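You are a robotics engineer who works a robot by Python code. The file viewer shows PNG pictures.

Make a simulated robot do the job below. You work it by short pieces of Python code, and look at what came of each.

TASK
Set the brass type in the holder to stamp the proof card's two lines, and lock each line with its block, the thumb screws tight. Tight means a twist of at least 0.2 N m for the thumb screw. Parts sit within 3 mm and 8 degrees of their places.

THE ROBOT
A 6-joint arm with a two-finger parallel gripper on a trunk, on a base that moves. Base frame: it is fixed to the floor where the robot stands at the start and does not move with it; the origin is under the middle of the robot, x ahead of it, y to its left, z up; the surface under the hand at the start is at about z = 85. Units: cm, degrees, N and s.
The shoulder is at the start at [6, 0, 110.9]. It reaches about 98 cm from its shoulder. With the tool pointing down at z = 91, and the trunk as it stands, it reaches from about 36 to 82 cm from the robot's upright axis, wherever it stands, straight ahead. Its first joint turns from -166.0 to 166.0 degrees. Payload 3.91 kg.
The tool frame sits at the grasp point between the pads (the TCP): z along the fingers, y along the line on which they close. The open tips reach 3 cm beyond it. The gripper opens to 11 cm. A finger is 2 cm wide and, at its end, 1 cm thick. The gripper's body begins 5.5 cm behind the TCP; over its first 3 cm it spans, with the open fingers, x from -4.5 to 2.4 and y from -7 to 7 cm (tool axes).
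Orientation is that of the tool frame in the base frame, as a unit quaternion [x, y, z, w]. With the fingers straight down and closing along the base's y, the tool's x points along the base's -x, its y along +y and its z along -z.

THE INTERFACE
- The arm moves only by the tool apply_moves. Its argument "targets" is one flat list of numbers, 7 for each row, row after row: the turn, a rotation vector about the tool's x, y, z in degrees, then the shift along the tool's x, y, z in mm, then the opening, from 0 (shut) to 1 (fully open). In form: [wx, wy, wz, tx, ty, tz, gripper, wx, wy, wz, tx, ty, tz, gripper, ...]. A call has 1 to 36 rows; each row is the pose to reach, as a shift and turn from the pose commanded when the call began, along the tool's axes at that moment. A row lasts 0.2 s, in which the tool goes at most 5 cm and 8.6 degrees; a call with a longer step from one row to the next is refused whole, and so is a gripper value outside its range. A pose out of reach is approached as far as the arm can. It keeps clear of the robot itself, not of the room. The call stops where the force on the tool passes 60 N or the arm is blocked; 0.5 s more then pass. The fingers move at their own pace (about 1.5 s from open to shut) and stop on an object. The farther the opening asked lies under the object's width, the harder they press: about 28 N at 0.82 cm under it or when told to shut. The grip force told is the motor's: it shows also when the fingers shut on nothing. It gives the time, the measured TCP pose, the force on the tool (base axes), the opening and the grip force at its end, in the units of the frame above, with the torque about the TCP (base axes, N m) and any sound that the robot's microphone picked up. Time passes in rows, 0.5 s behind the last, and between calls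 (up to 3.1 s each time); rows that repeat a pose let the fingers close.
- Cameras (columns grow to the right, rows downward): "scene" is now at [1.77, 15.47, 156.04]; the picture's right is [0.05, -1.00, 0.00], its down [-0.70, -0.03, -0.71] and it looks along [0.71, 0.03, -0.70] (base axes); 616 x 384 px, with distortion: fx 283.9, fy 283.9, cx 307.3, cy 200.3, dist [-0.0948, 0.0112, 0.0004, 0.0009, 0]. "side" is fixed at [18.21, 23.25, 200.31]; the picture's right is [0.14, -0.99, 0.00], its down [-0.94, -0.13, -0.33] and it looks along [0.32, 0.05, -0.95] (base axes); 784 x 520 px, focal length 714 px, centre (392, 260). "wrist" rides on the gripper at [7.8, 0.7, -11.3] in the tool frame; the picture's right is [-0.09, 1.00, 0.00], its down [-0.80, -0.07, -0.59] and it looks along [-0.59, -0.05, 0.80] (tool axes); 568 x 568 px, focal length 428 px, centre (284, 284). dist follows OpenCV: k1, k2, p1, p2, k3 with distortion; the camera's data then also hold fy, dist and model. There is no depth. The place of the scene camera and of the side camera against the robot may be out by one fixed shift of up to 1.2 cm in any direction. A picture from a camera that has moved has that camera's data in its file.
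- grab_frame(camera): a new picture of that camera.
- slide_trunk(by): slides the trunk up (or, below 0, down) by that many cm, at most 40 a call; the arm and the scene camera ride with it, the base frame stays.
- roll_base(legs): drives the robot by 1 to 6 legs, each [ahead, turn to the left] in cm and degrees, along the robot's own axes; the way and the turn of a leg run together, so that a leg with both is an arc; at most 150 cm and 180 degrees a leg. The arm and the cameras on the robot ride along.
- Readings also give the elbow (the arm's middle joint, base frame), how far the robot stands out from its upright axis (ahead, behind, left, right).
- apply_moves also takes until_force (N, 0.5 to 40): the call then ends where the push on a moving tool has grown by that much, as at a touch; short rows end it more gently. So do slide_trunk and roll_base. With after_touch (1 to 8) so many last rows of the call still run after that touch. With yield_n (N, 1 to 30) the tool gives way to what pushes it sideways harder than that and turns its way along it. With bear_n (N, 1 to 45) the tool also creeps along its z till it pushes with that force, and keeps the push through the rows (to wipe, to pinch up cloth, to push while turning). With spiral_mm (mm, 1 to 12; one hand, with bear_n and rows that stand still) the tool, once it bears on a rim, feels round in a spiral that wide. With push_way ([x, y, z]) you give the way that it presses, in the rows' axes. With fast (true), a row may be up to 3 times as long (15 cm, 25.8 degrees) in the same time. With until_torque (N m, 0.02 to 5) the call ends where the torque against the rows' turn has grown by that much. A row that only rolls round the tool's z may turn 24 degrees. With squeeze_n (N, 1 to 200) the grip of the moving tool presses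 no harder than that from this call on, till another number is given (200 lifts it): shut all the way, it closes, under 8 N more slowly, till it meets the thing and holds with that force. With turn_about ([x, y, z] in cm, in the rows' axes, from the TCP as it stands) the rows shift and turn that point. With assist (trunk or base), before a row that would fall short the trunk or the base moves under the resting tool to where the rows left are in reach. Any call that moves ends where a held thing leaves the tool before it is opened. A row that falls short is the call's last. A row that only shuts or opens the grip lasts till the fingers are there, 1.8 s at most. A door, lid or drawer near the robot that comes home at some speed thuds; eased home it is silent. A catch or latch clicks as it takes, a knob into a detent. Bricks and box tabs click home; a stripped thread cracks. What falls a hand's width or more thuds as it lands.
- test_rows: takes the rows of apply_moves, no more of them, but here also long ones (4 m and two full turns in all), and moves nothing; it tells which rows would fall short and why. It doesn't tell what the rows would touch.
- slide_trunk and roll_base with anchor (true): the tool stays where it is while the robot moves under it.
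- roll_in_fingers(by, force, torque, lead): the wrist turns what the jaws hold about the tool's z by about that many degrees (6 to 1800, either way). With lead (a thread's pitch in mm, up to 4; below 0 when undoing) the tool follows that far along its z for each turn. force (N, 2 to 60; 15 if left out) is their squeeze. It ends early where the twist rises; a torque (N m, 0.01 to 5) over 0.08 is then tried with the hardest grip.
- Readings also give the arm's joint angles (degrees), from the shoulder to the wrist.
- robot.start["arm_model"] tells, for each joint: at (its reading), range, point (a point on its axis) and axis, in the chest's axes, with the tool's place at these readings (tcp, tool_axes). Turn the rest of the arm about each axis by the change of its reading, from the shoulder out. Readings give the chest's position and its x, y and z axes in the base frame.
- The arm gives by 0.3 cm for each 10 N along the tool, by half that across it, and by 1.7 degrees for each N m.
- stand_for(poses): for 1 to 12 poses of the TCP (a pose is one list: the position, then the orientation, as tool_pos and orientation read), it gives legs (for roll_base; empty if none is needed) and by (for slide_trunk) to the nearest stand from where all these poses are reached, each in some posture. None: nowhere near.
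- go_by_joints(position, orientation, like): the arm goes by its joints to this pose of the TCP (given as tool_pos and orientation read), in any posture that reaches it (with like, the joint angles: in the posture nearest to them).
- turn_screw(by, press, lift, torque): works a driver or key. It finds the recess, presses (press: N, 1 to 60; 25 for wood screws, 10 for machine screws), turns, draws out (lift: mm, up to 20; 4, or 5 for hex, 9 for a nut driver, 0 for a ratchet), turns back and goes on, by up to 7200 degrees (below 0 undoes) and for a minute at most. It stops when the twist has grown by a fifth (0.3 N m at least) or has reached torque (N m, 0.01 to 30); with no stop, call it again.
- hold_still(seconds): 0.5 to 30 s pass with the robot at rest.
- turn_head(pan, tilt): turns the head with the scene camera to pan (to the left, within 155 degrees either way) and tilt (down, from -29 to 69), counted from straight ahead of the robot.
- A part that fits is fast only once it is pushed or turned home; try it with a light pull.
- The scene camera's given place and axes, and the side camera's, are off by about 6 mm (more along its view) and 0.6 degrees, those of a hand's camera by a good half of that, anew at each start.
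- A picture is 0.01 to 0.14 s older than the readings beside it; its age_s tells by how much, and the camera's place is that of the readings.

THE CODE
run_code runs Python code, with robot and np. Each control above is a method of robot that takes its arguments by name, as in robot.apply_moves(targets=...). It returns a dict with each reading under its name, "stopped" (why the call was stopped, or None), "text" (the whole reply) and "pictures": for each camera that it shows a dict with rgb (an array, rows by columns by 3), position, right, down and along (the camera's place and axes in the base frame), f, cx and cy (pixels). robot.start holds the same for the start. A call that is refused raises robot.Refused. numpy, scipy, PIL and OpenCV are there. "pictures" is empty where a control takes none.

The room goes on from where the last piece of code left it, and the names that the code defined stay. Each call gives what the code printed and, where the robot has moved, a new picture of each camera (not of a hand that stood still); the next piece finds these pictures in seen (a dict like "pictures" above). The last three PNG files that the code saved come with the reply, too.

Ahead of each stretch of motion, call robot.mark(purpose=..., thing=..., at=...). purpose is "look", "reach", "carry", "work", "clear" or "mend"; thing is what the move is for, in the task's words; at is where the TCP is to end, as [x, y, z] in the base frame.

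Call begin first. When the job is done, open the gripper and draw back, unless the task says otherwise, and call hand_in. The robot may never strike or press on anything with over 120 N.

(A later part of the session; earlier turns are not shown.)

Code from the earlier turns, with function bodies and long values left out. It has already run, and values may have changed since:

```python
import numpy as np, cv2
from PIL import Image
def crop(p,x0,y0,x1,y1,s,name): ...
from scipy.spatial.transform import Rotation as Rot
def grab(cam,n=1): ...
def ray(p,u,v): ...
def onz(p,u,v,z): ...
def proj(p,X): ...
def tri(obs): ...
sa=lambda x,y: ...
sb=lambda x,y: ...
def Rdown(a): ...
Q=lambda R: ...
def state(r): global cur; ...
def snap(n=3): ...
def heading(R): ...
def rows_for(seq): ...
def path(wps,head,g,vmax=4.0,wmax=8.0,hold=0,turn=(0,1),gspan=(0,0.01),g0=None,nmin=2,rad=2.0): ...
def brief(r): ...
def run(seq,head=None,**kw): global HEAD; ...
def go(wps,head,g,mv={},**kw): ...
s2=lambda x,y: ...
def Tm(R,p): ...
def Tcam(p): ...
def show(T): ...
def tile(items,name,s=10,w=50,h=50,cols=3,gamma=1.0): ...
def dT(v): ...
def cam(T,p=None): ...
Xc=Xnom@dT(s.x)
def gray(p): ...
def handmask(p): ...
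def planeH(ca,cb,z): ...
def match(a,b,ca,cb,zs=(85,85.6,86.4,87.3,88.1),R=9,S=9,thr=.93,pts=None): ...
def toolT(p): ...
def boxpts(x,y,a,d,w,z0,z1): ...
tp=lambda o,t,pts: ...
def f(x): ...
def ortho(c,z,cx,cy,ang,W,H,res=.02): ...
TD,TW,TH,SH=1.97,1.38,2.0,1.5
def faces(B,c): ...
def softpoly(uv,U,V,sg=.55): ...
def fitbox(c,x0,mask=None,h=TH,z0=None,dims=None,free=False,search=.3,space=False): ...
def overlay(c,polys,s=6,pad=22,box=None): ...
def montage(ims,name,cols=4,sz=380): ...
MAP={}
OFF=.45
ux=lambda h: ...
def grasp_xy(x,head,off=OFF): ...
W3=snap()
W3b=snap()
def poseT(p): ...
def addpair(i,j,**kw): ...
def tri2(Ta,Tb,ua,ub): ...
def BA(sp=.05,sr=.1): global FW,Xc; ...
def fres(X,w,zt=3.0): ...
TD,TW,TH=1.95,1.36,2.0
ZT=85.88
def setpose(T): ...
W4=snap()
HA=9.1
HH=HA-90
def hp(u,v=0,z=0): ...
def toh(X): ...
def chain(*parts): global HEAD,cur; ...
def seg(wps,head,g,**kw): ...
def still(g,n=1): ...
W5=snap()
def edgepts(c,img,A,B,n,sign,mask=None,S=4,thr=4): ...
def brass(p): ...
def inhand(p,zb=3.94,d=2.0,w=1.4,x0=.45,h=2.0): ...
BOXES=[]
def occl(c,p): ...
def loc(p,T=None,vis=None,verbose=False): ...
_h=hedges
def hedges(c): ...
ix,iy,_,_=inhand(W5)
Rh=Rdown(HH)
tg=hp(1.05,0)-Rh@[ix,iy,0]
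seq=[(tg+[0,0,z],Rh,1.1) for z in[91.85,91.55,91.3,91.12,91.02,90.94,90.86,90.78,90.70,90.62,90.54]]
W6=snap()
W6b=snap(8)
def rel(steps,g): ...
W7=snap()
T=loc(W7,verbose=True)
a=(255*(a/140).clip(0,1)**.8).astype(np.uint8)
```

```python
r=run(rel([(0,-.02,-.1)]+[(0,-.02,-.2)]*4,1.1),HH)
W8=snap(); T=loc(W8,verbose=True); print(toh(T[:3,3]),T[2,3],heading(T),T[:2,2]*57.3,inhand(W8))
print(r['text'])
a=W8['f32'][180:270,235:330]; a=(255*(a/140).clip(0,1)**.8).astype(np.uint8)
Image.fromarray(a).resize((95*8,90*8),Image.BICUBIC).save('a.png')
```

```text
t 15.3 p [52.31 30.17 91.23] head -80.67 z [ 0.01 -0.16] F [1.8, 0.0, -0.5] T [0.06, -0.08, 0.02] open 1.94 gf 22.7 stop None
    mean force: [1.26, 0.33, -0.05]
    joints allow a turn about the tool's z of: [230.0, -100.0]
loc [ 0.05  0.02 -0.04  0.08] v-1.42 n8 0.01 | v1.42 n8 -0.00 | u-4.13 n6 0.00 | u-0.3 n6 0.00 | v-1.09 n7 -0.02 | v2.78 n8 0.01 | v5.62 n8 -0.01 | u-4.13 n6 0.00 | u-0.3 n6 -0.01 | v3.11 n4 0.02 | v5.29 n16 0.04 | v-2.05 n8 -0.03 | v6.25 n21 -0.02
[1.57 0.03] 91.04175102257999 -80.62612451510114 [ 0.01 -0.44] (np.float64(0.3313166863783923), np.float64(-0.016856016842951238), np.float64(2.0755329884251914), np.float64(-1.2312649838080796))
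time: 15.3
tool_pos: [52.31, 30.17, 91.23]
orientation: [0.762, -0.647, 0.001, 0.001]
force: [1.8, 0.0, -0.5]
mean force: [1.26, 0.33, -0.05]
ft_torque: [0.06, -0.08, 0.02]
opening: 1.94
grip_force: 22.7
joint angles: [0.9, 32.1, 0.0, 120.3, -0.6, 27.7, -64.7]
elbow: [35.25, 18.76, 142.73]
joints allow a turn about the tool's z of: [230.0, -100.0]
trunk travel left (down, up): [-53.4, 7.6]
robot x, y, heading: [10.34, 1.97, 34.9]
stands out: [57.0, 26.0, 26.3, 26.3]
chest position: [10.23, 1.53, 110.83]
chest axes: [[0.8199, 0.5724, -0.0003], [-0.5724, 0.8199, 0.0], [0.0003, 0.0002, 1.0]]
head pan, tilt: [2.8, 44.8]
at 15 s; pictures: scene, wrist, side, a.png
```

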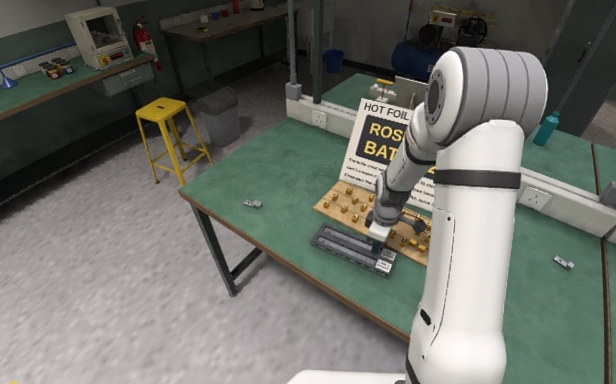

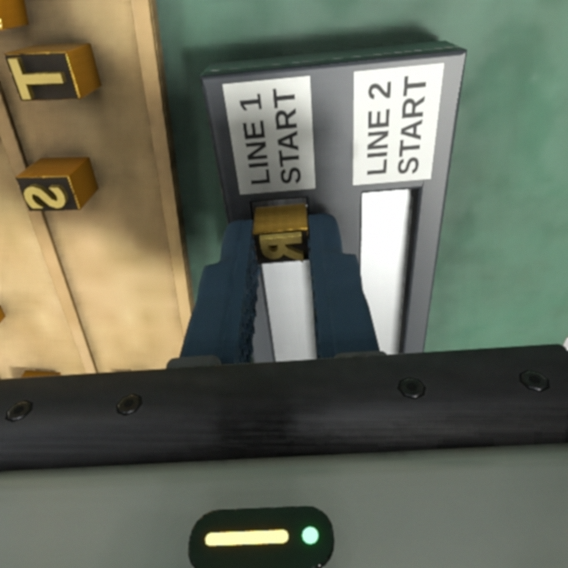

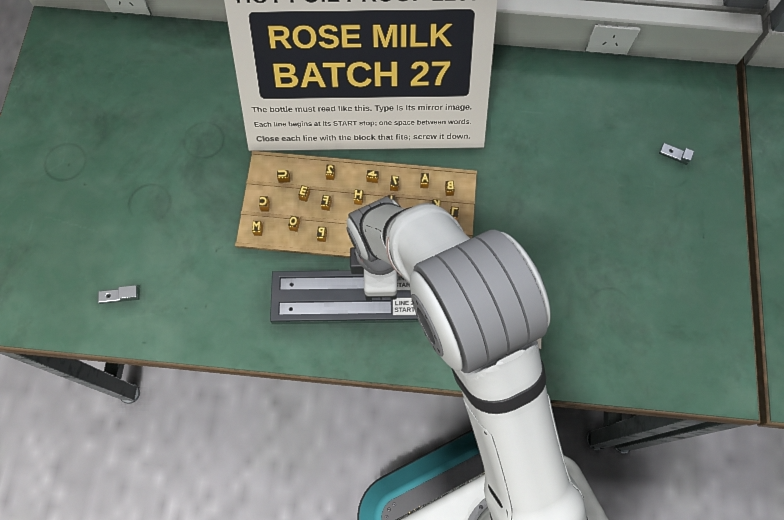

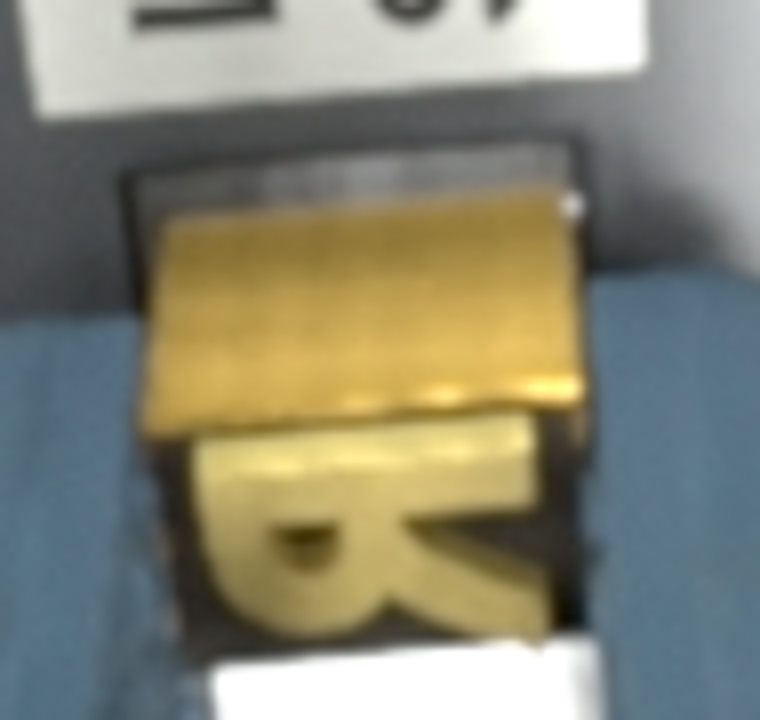

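```python
r=run(rel([(-.1,-.05,-.06),(-.2,-.05,-.12),(-.3,-.05,-.18),(-.3,-.05,-.24),(-.3,-.05,-.3),(-.3,-.05,-.36),(-.3,-.05,-.42),(-.3,-.05,-.48),(-.3,-.05,-.54)],1.1),HH,until_force=3.5)
W9=snap(); T=loc(W9,verbose=True); print(toh(T[:3,3]),T[2,3],heading(T),T[:2,2]*57.3,inhand(W9))
a=W9['f32'][180:270,235:330]; a=(255*(a/140).clip(0,1)**.8).astype(np.uint8)
Image.fromarray(a).resize((95*8,90*8),Image.BICUBIC).save('a.png')
```

```text
t 17.4 p [52.52 29.94 90.93] head -80.75 z [-0.05 -0.41] F [0.1, -0.4, 2.0] T [-0.02, 0.01, -0.01] open 1.94 gf 22.8 stop stopped in row 8: the force on the tool changed by as much as was asked; the commanded pose now lies on the row's line, as far along as the tool got
    joints allow a turn about the tool's z of: [230.0, -100.0]
    stopped in row 8: the force on the tool changed by as much as was asked; the commanded pose now lies on the row's line, as far along as the tool got
loc [-0.02 -0.01 -0.1   0.13] v-1.42 n8 0.01 | v1.42 n8 -0.00 | u-4.13 n6 -0.00 | u-0.3 n1 -0.00 | v-1.09 n7 -0.02 | v2.78 n8 0.01 | v5.62 n8 -0.01 | u-4.13 n6 0.00 | u-0.3 n6 -0.00 | v3.11 n3 0.02 | v5.29 n15 0.04 | v-2.05 n7 -0.03 | v6.25 n20 -0.02
[ 1.24 -0.04] 90.76980353741645 -80.60805925210315 [-0.14 -0.45] (np.float64(0.1615786397882133), np.float64(-0.01946536722322123), np.float64(2.0704238747080406), np.float64(-0.7340643930959098))
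at 17 s; pictures: scene, wrist, side, a.png
```

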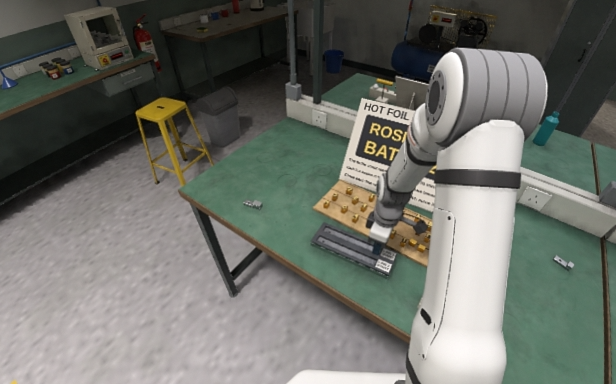

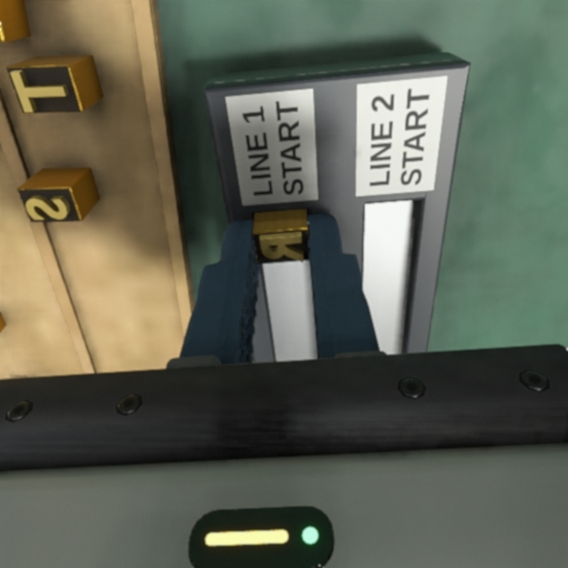

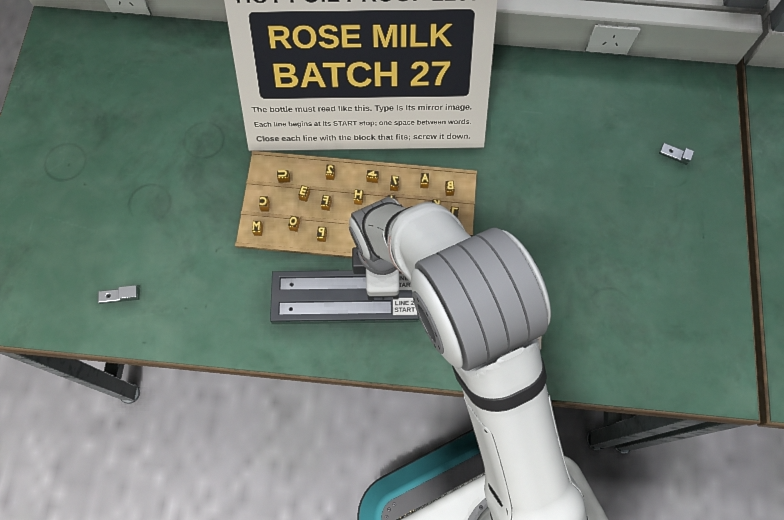

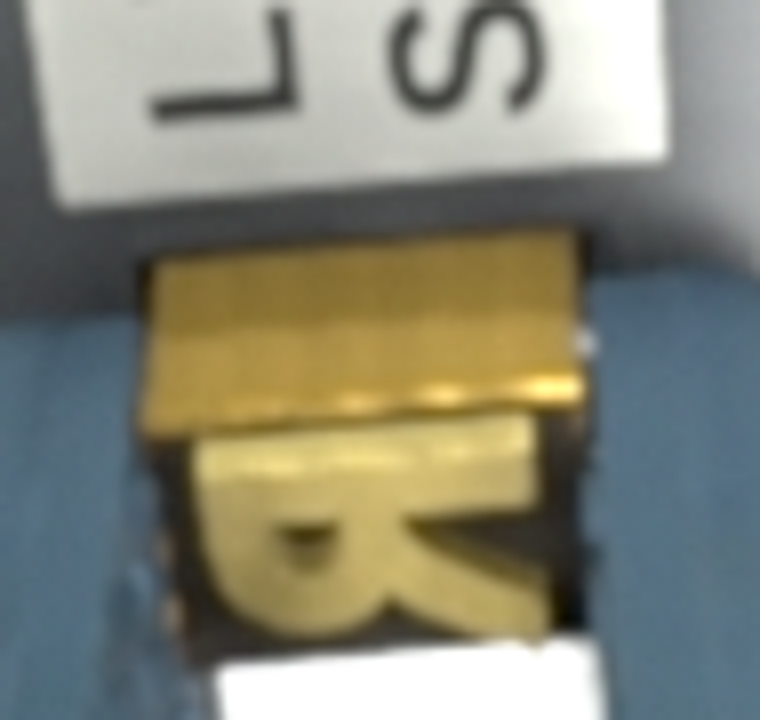

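```python
robot.mark(purpose='work',thing='type R',at=hp(1.05,0,90.85).tolist())
r=run(rel([(-.07*k,.02,.09) for k in range(1,9)],1.1),HH,until_force=3)
W10=snap(); T=loc(W10,verbose=True); print(toh(T[:3,3]),T[2,3],heading(T),T[:2,2]*57.3)
a=W10['f32'][180:270,235:330]; a=(255*(a/140).clip(0,1)**.8).astype(np.uint8)
Image.fromarray(a).resize((95*8,90*8),Image.BICUBIC).save('a.png')
```

```text
t 18.9 p [52.5  29.69 91.  ] head -80.59 z [-0.06 -0.25] F [0.0, 0.0, 0.4] T [-0.03, 0.0, 0.02] open 1.94 gf 22.5 stop stopped in row 5: the force on the tool changed by as much as was asked; the commanded pose now lies on the row's line, as far along as the tool got
    joints allow a turn about the tool's z of: [240.0, -100.0]
    stopped in row 5: the force on the tool changed by as much as was asked; the commanded pose now lies on the row's line, as far along as the tool got
loc [ 0.   -0.09 -0.17  0.12] v-1.42 n8 0.01 | v1.42 n8 -0.00 | u-4.13 n6 -0.00 | v-1.09 n7 -0.02 | v2.78 n8 0.01 | v5.62 n8 -0.01 | u-4.13 n6 0.01 | u-0.3 n6 -0.01 | v3.11 n3 0.02 | v5.29 n15 0.04 | v-2.05 n7 -0.03 | v6.25 n20 -0.02
[ 1.15 -0.  ] 90.89891132849603 -80.62686851728532 [-0.12 -0.26]
at 19 s; pictures: scene, wrist, side, a.png
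```

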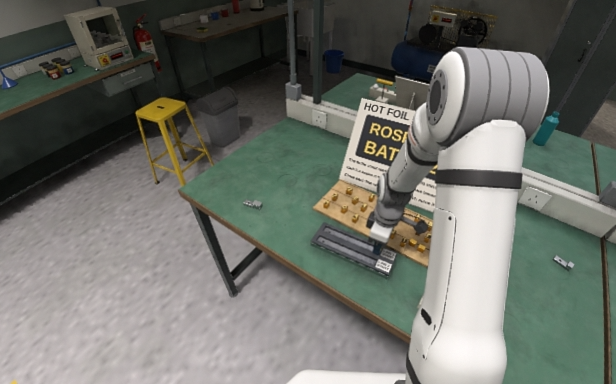

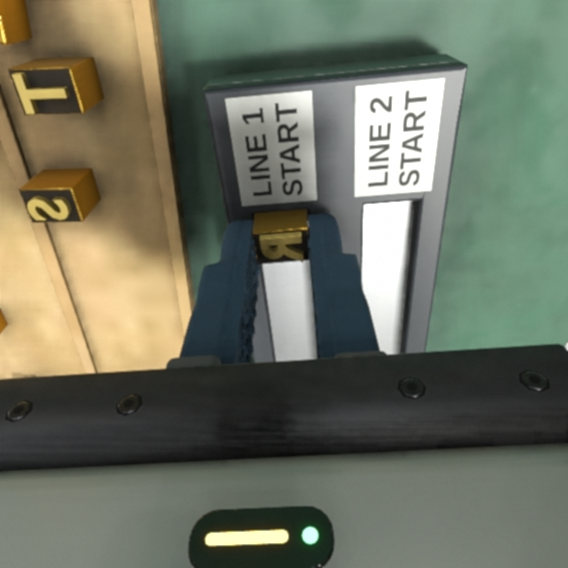

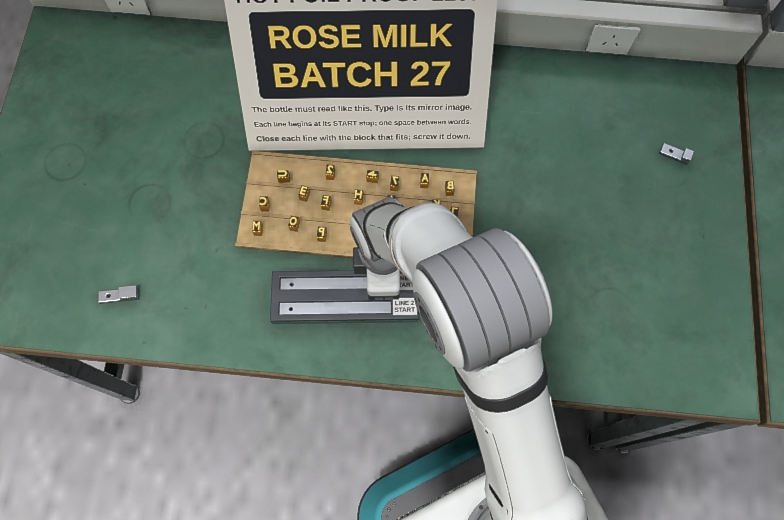

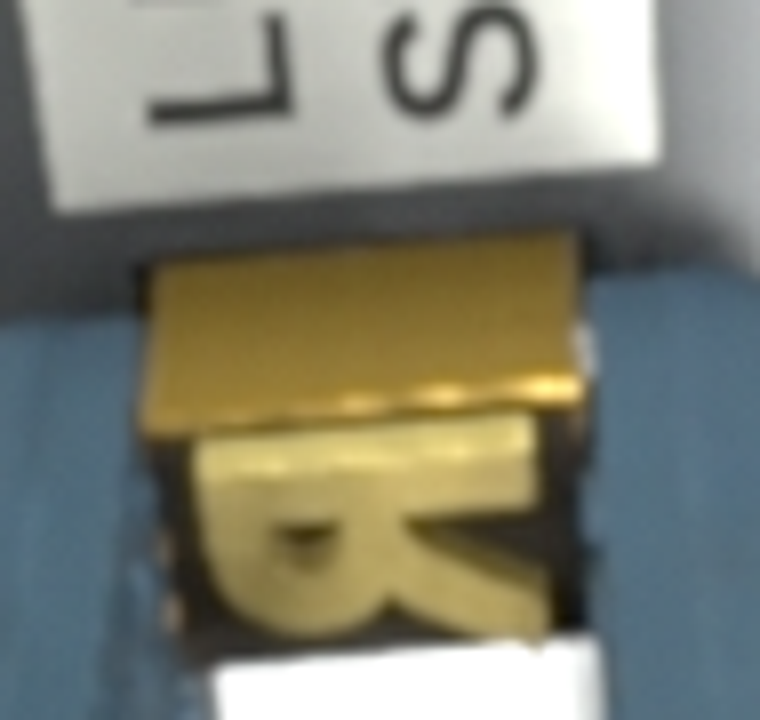

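```python
ZH=87.73; ZF=86.97; ZPICK=89.88; ZSET=90.95; TD,TW=1.98,1.39
CMD=Tm(Rot.from_rotvec(np.radians([-.34,.08,0])).as_matrix()@Rdown(-80.62),hp(1.15,0,91.0)); print(CMD[:2,2]*57.3)
def atcmd(): setpose(CMD)
def runc(parts,**kw):
    """rows are reckoned from the commanded pose, which is kept track of"""
    global CMD,LASTSEQ,CMD0
    atcmd(); seq,h=chain(*parts); assert len(seq)<=36,len(seq)
    CMD0=CMD.copy(); LASTSEQ=seq; r=run(seq,h,**kw); CMD=Tm(seq[-1][1],seq[-1][0]); return r
def err(T,name=''):
    d=T[:3,3]-CMD[:3,3]; print(name,'u,v,z',toh(T[:3,3]),round(T[2,3],2),'minus cmd',np.array([d@ux(HA+90),-d@ux(HA),d[2]]),'head %.2f'%((heading(T)-heading(CMD)+180)%360-180),'tilt',(T[:2,2]-CMD[:2,2])*57.3)
def avgT(p):
    A=toolT(p); return Tm(Rot.from_matrix([A[:3,:3],p['tR']]).mean().as_matrix(),(A[:3,3]+p['tp'])/2)
poseT=avgT
def headfor(k,flip=False):
    h=MAP[k][2]-90-(180 if flip else 0); return h
def to_piece(k,h,op=3.2,off=OFF,name=None,rel_op=None):
    g=grasp_xy(MAP[k],h,off); p0=CMD[:3,3].copy(); ro=rel_op or op
    robot.mark(purpose='reach',thing=name or 'type '+k,at=(g+[0,0,ZPICK]).tolist())
    return runc([still(ro,1),seg([p0*[1,1,0]+[0,0,94.3],g+[0,0,94.3],g+[0,0,92.3]],h,op,vmax=3.2,turn=(.1,.92),hold=1,rad=1.6,g0=ro,gspan=(.3,1))])
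def see_piece(k,name='a.png'):
    p=snap(); T=poseT(p); err(T,'hover'); c=cam(T@Xc,p); sp=k[0]=='s'; hh=SH if sp else TH
    x,e=fitbox(c,MAP[k],handmask(p),h=hh,space=sp); print(k,'fit',x,'vs map',x-MAP[k],'rms',round(e,3))
    im=overlay(c,faces(boxpts(*x,TD,TW,ZT,ZT+hh),c),s=4,pad=45); Image.fromarray(im).save(name)
    return x,e,T
def take(k,x,h,u,v,op=3.2,off=OFF,name=None,hplace=None,shut=1.1):
    g=grasp_xy(x,h,off); hplace=HH if hplace is None else hplace; tgt=hp(u,v)-off*ux(hplace)
    robot.mark(purpose='reach',thing=name or 'type '+k,at=(g+[0,0,ZPICK]).tolist())
    runc([seg([g+[0,0,91.4],g+[0,0,ZPICK]],h,op,vmax=1.1,turn=(0,.5),hold=1,rad=.5),still(shut,1)])
    assert 1.2<cur['opening']<2.15 and cur['grip_force']>10,'no grip'
    p=snap(); err(poseT(p),'grasp')
    robot.mark(purpose='carry',thing=name or 'type '+k,at=(tgt+[0,0,ZSET]).tolist())
    runc([seg([g+[0,0,95],tgt+[0,0,95],tgt+[0,0,92.15]],hplace,shut,vmax=3.0,turn=(.12,.88),hold=1,rad=1.6)])
BOXES[:]=[(0,1.45,0,89.2)]
HEAD=HH
h=headfor('O'); to_piece('O',h); x,e,T=see_piece('O')
assert np.abs(x-MAP['O'])[:2].max()<.3 and abs(x[2]-MAP['O'][2])<5 and e<.045
take('O',x,x[2]-90,.05+1.4+.7+.35,0)
p=snap(); T=loc(p,vis='b.png',verbose=True); err(T,'over slot'); print(inhand(p))
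```

```text
[-0.08 -0.34]
t 22.3 p [60.89 46.76 92.63] head -91.13 z [0.24 0.08] F [0.8, 0.2, -0.7] T [0.0, -0.02, 0.01] open 3.21 gf 0.1 stop None
    joints allow a turn about the tool's z of: [220.0, -120.0]
hover u,v,z [ 16.7  -11.02] 92.62 minus cmd [-0.02  0.02  0.32] head -0.25 tilt [0.18 0.05]
O fit [60.82 46.3  -3.2 ] vs map [-0.06 -0.   -2.3 ] rms 0.025
t 23.9 p [60.91 46.73 90.1 ] head -93.40 z [ 0.08 -0.08] F [-0.7, 0.4, 0.4] T [0.02, 0.05, 0.03] open 1.88 gf 22.0 stop None
    mean force: [-0.45, -0.12, 0.06]
    joints allow a turn about the tool's z of: [210.0, -120.0]
grasp u,v,z [ 16.68 -11.02] 90.07 minus cmd [-0.04 -0.02  0.19] head -0.12 tilt [ 0.04 -0.1 ]
t 26.6 p [52.24 31.37 92.17] head -81.24 z [-0.1   0.24] F [-0.6, -0.6, -0.9] T [-0.01, -0.02, -0.01] open 1.88 gf 22.2 stop None
    joints allow a turn about the tool's z of: [230.0, -110.0]
loc [0.04 0.08 0.04 0.1 ] v-1.42 n8 0.01 | v1.42 n8 -0.00 | u-4.13 n6 0.01 | u-0.3 n6 -0.00 | v-1.09 n9 -0.03 | v2.78 n8 0.01 | v5.62 n8 -0.01 | u-4.13 n6 0.01 | u-0.3 n6 -0.01 | v3.11 n8 0.02 | v5.29 n20 0.04 | v-2.05 n11 -0.03 | v6.25 n25 -0.02
over slot u,v,z [ 2.9  -0.08] 92.17 minus cmd [-0.05 -0.08  0.02] head -0.24 tilt [-0.13  0.19]
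(np.float64(0.4523904861999497), np.float64(-0.015670718373626547), np.float64(2.0182795918005905), np.float64(-2.6482162181034137))
at 27 s; pictures: scene, wrist, side, a.png, b.png
```

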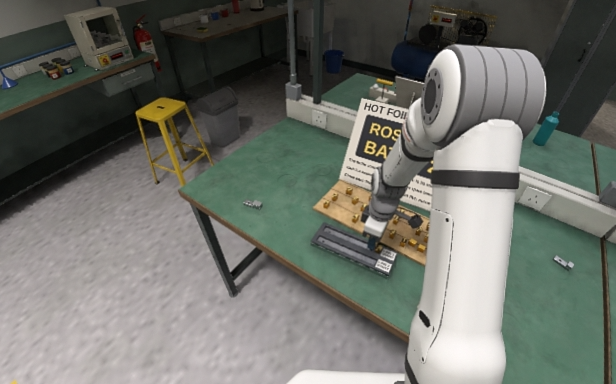

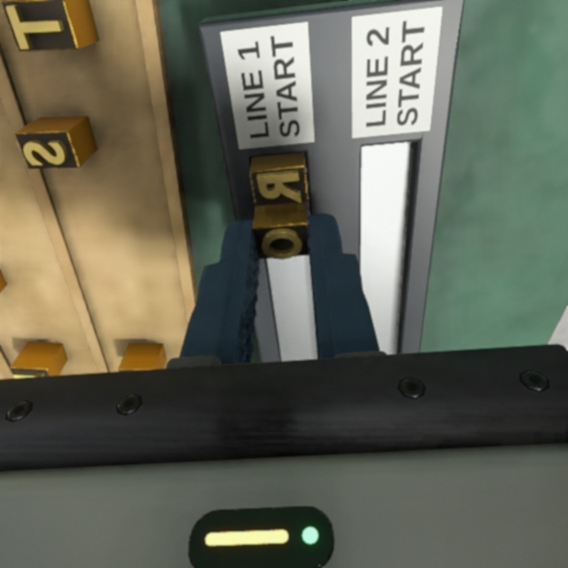

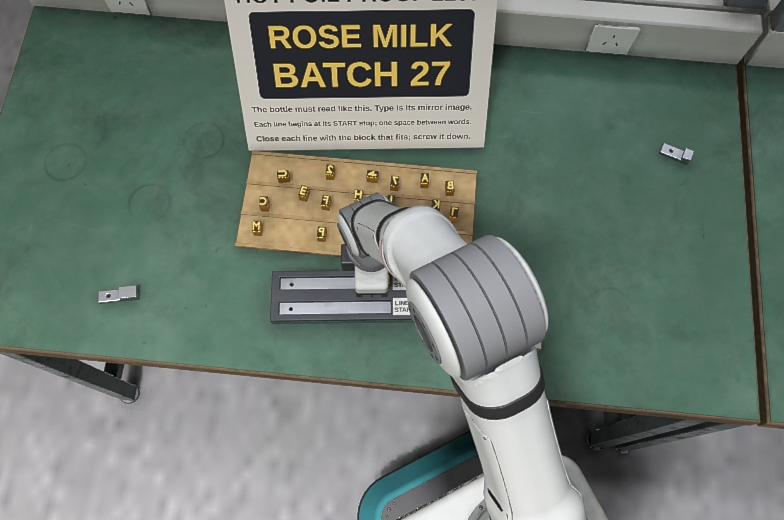

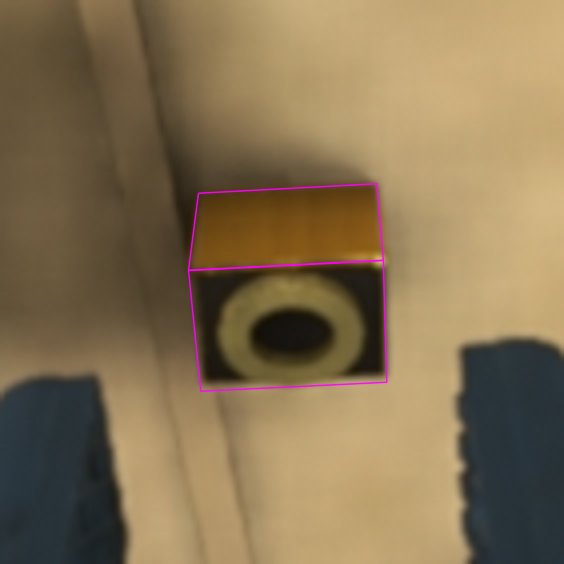

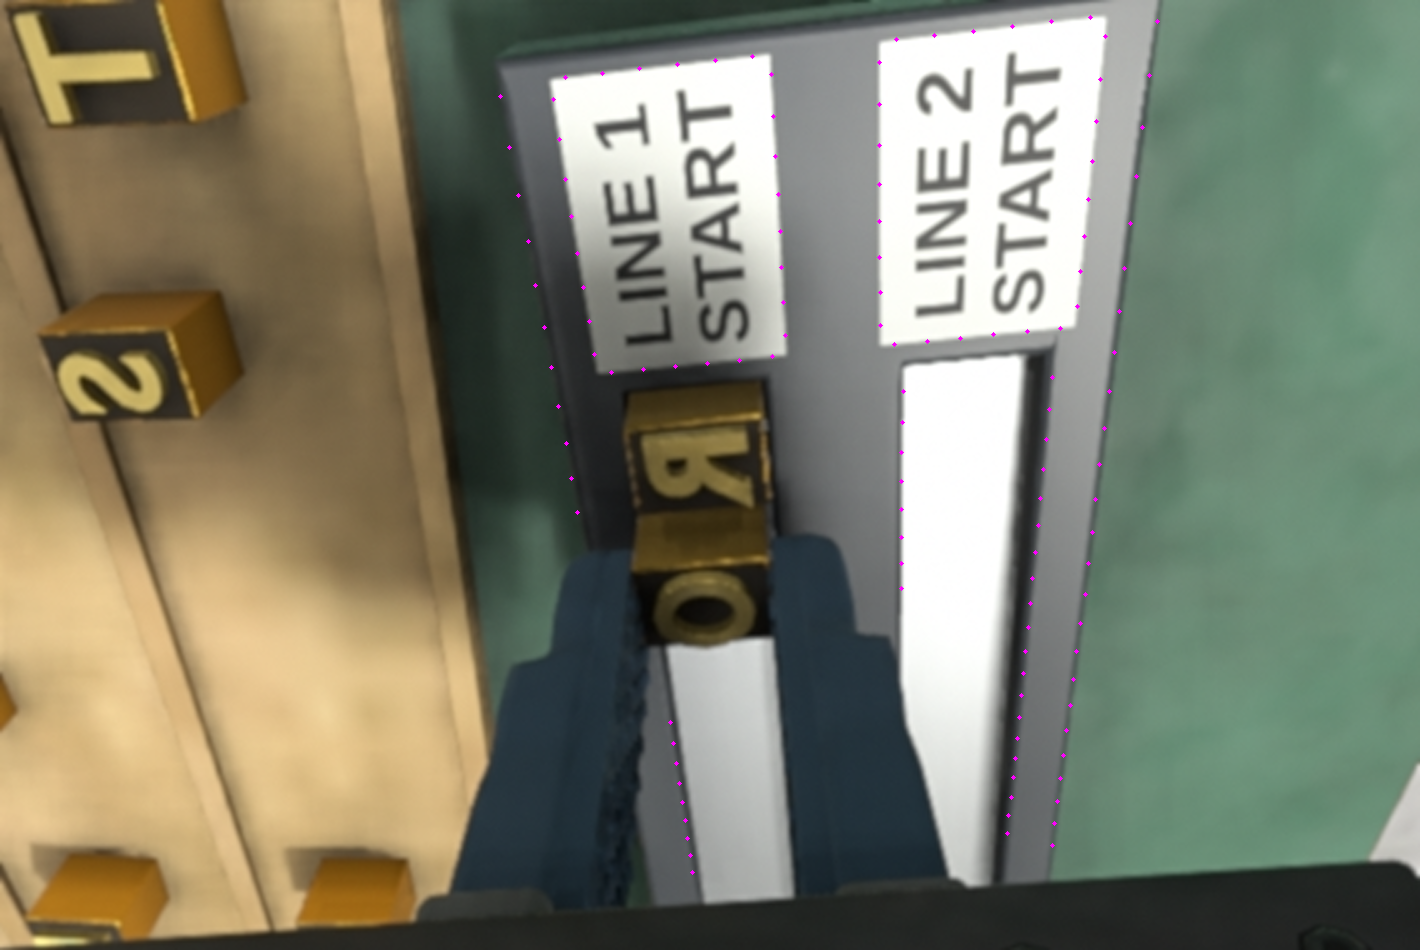

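```python
def relc(steps,g): return lambda:rel(steps,g)
def resync(T,axes):
    """after a stop by force the commanded pose lies where the tool got to along the way"""
    for a in axes:
        a=np.array(a,float); CMD[:3,3]+=a*((T[:3,3]-CMD[:3,3])@a)
def lower(du,dv,zc,g=1.1,f=4.5):
    z0=CMD[2,3]; zs=list(np.arange(z0-.12,zc+.2,-.22))+list(np.arange(zc+.14,zc-.5,-.085))
    r=runc([relc([(du,dv,z-z0) for z in zs],g)],until_force=f)
    p=snap(); T=loc(p); 
    if r['stopped']: resync(T,[(0,0,1)])
    err(T,'down'); return r,T
def slide(dist,g=1.1,f=3,up=.08,dv=0):
    ds=list(np.arange(.05,dist-.2,.3))+list(np.arange(max(.08,dist-.16),dist+.45,.08))
    r=runc([relc([(-d,dv,up) for d in ds],g)],until_force=f)
    p=snap(); T=loc(p)
    if r['stopped']: resync(T,[ux(HA+90)])
    err(T,'slid'); return r,T,p
r,T=lower(0,.04,91.16)
assert r['stopped'] and T[2,3]<91.35
robot.mark(purpose='work',thing='type O',at=hp(2.55,0,91.2).tolist())
r,T,p=slide(toh(T[:3,3])[0]-2.55)
crop(p,220,130,340,280,6,'a.png')
```

```text
t 29.5 p [52.13 31.35 91.15] head -81.40 z [-0.1   0.24] F [-0.5, -0.1, 1.5] T [0.01, -0.01, 0.0] open 1.88 gf 22.2 stop stopped in row 12: the force on the tool changed by as much as was asked; the commanded pose now lies on the row's line, as far along as the tool got
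    joints allow a turn about the tool's z of: [230.0, -110.0]
    stopped in row 12: the force on the tool changed by as much as was asked; the commanded pose now lies on the row's line, as far along as the tool got
down u,v,z [ 2.9  -0.02] 91.14 minus cmd [-0.05 -0.06  0.  ] head -0.29 tilt [-0.13  0.26]
t 31.3 p [52.28 31.03 91.3 ] head -81.40 z [-0.19  0.31] F [0.0, 2.1, -0.6] T [0.03, 0.0, 0.01] open 1.88 gf 22.5 stop stopped in row 7: the force on the tool changed by as much as was asked; the commanded pose now lies on the row's line, as far along as the tool got
    joints allow a turn about the tool's z of: [230.0, -110.0]
    stopped in row 7: the force on the tool changed by as much as was asked; the commanded pose now lies on the row's line, as far along as the tool got
slid u,v,z [2.56 0.01] 91.27 minus cmd [-0.   -0.03  0.06] head -0.29 tilt [-0.17  0.26]
at 31 s; pictures: scene, wrist, side, a.png
```

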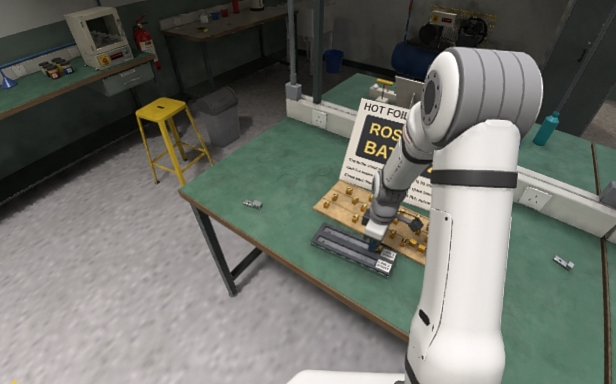

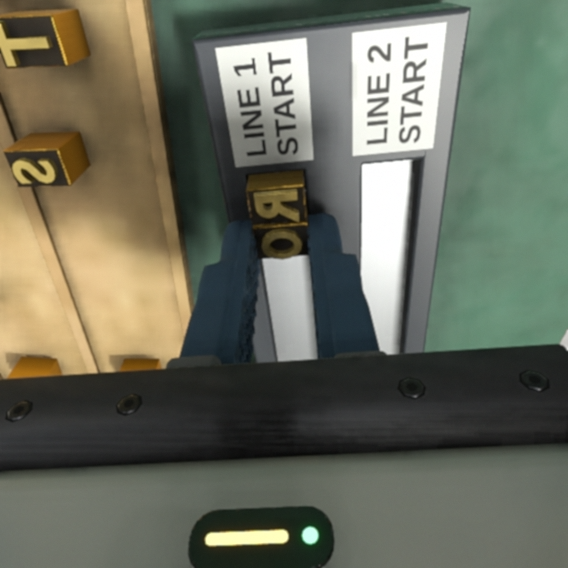

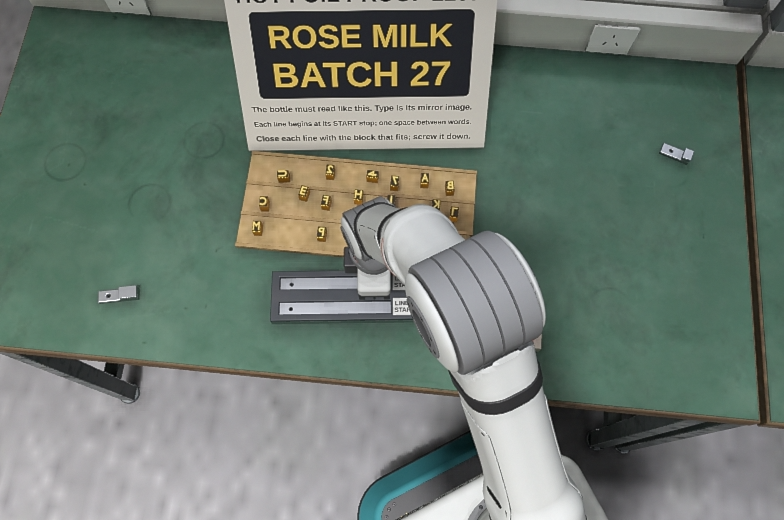

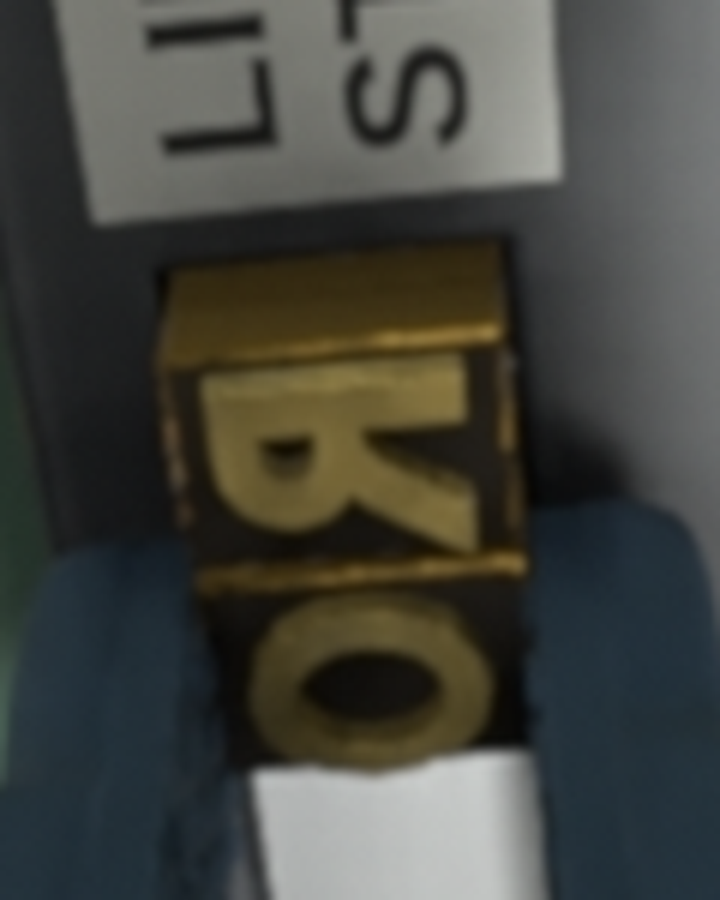

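```python
OFF=.5
def take(k,x,Th,h,u,v,op=3.2,off=.5,name=None,hplace=None,shut=1.1,zp=89.88,zhov=1.0):
    global ZB
    e=Th[:3,3]-CMD[:3,3]; g=grasp_xy(x,h,off)-e*[1,1,0]; z=zp-.65*e[2]
    hplace=HH if hplace is None else hplace; tgt=hp(u,v+.04)-off*ux(hplace)
    robot.mark(purpose='reach',thing=name or 'type '+k,at=(g+[0,0,zp]).tolist())
    runc([seg([g+[0,0,91.3],g+[0,0,z]],h,op,vmax=1.1,turn=(0,.5),hold=1,rad=.5),still(shut,1)])
    assert 1.15<cur['opening']<2.15 and cur['grip_force']>10,'no grip'
    p=snap(); T=poseT(p); err(T,'grasp'); ZB=T[2,3]-ZT
    robot.mark(purpose='carry',thing=name or 'type '+k,at=(tgt+[0,0,ZF+ZB]).tolist())
    runc([seg([g+[0,0,95],tgt+[0,0,95],tgt+[0,0,ZF+ZB+zhov+.1]],hplace,shut,vmax=3.0,turn=(.12,.88),hold=1,rad=1.6)])
    assert 1.15<cur['opening']<2.15
def put(k,n,v,ufront=None,gap=.35,name=None):
    """the held piece becomes number n (from 0) of the line at v"""
    p=snap(); T=loc(p,vis='b.png',verbose=True); err(T,'over slot'); ih=np.array(inhand(p,zb=ZB)); print('in hand',ih,'zb',round(ZB,2))
    foot=toh((T@[.45,0,ZB,1])[:3]); print('foot',foot)
    assert abs(foot[1]-v)<.25 and abs(ih[1])<.12 and .2<ih[0]<.75
    uc=1.2+1.4*n
    r,T=lower(0,.85*(v-.005-foot[1]),ZF+ZB)
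    assert r['stopped'] and T[2,3]<ZF+ZB+.25,'not down'
    robot.mark(purpose='work',thing=name or 'type '+k,at=hp(uc,v,ZF+ZB).tolist())
    r,T,p=slide(toh(T[:3,3])[0]-uc,up=.05)
    print('ended at',toh(T[:3,3])[0].round(2),'expected',round(uc,2))
    crop(p,200,20,360,290,4,'c.png')
    assert r['stopped'] and abs(toh(T[:3,3])[0]-uc)<.25
    BOXES.append((1.4*n,1.4*n+1.45,v,89.2))
def setpiece(k,n,v,flip=False,op=3.2,gap=.35,rel_op=3.2,name=None):
    h=headfor(k,flip); to_piece(k,h,op=op,off=.5,rel_op=rel_op,name=name); x,e,T=see_piece(k)
    assert np.abs(x-MAP[k])[:2].max()<.35 and abs(x[2]-MAP[k][2])<6 and e<.06
    MAP[k]=x
    take(k,x,T,headfor(k,flip),.05+1.4*n+.7+gap,v,op=op,name=name)
    put(k,n,v,name=name)
BOXES.append((1.4,2.85,0,89.2))
setpiece('S',2,0)
```

```text
t 33.5 p [61.07 29.33 92.28] head -84.73 z [0.32 0.18] F [-0.2, 0.3, 0.3] T [-0.03, -0.04, 0.02] open 3.21 gf 0.0 stop None
    joints allow a turn about the tool's z of: [240.0, -100.0]
hover u,v,z [-0.56 -8.43] 92.31 minus cmd [-0.04  0.12  0.01] head -0.12 tilt [0.26 0.27]
S fit [61.21 28.92  6.56] vs map [0.01 0.08 1.23] rms 0.018
t 35.2 p [61.37 29.43 89.88] head -83.68 z [-0.01  0.16] F [-0.5, 0.0, 0.2] T [-0.02, 0.0, 0.0] open 1.94 gf 22.3 stop None
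    mean force: [-0.07, 0.06, 0.08]
    joints allow a turn about the tool's z of: [240.0, -100.0]
grasp u,v,z [-0.41 -8.73] 89.88 minus cmd [-0.02 -0.06  0.  ] head -0.31 tilt [0.05 0.2 ]
t 37.4 p [51.79 32.91 91.91] head -81.24 z [0.05 0.41] F [0.5, -0.4, -0.8] T [0.0, -0.01, -0.01] open 1.94 gf 22.6 stop None
    joints allow a turn about the tool's z of: [230.0, -110.0]
loc [-0.04 -0.01  0.06  0.09] v-1.42 n6 0.02 | v1.42 n6 -0.00 | u-0.3 n6 0.00 | v-1.09 n8 -0.01 | v2.78 n6 0.01 | v5.62 n5 -0.02 | u-0.3 n6 -0.00 | v3.11 n10 0.02 | v5.29 n21 0.04 | v-2.05 n13 -0.03 | v6.25 n25 -0.03
over slot u,v,z [4.41 0.19] 91.94 minus cmd [ 0.01  0.15 -0.12] head -0.17 tilt [0.02 0.48]
in hand [0.43 0.02 2.1  2.47] zb 4.0
foot [4.   0.18]
t 39.9 p [52.   32.97 90.96] head -81.08 z [-0.03  0.32] F [-1.1, -0.8, 0.9] T [-0.03, 0.01, 0.02] open 1.94 gf 22.5 stop stopped in row 10: the force on the tool changed by as much as was asked; the commanded pose now lies on the row's line, as far along as the tool got
    joints allow a turn about the tool's z of: [230.0, -110.0]
    stopped in row 10: the force on the tool changed by as much as was asked; the commanded pose now lies on the row's line, as far along as the tool got
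down u,v,z [ 4.44 -0.04] 90.94 minus cmd [0.04 0.08 0.  ] head -0.15 tilt [0.02 0.35]
t 41.2 p [52.03 32.62 91.04] head -81.24 z [0.12 0.5 ] F [-0.9, 0.3, 0.5] T [0.01, 0.01, 0.03] open 1.94 gf 22.5 stop stopped in row 4: the force on the tool changed by as much as was asked; the commanded pose now lies on the row's line, as far along as the tool got
    joints allow a turn about the tool's z of: [230.0, -110.0]
    stopped in row 4: the force on the tool changed by as much as was asked; the commanded pose now lies on the row's line, as far along as the tool got
slid u,v,z [ 4.14 -0.04] 90.95 minus cmd [-0.    0.08 -0.05] head -0.19 tilt [0.01 0.44]
ended at 4.14 expected 4.0
at 41 s; pictures: scene, wrist, side, a.png, b.png, c.png
```

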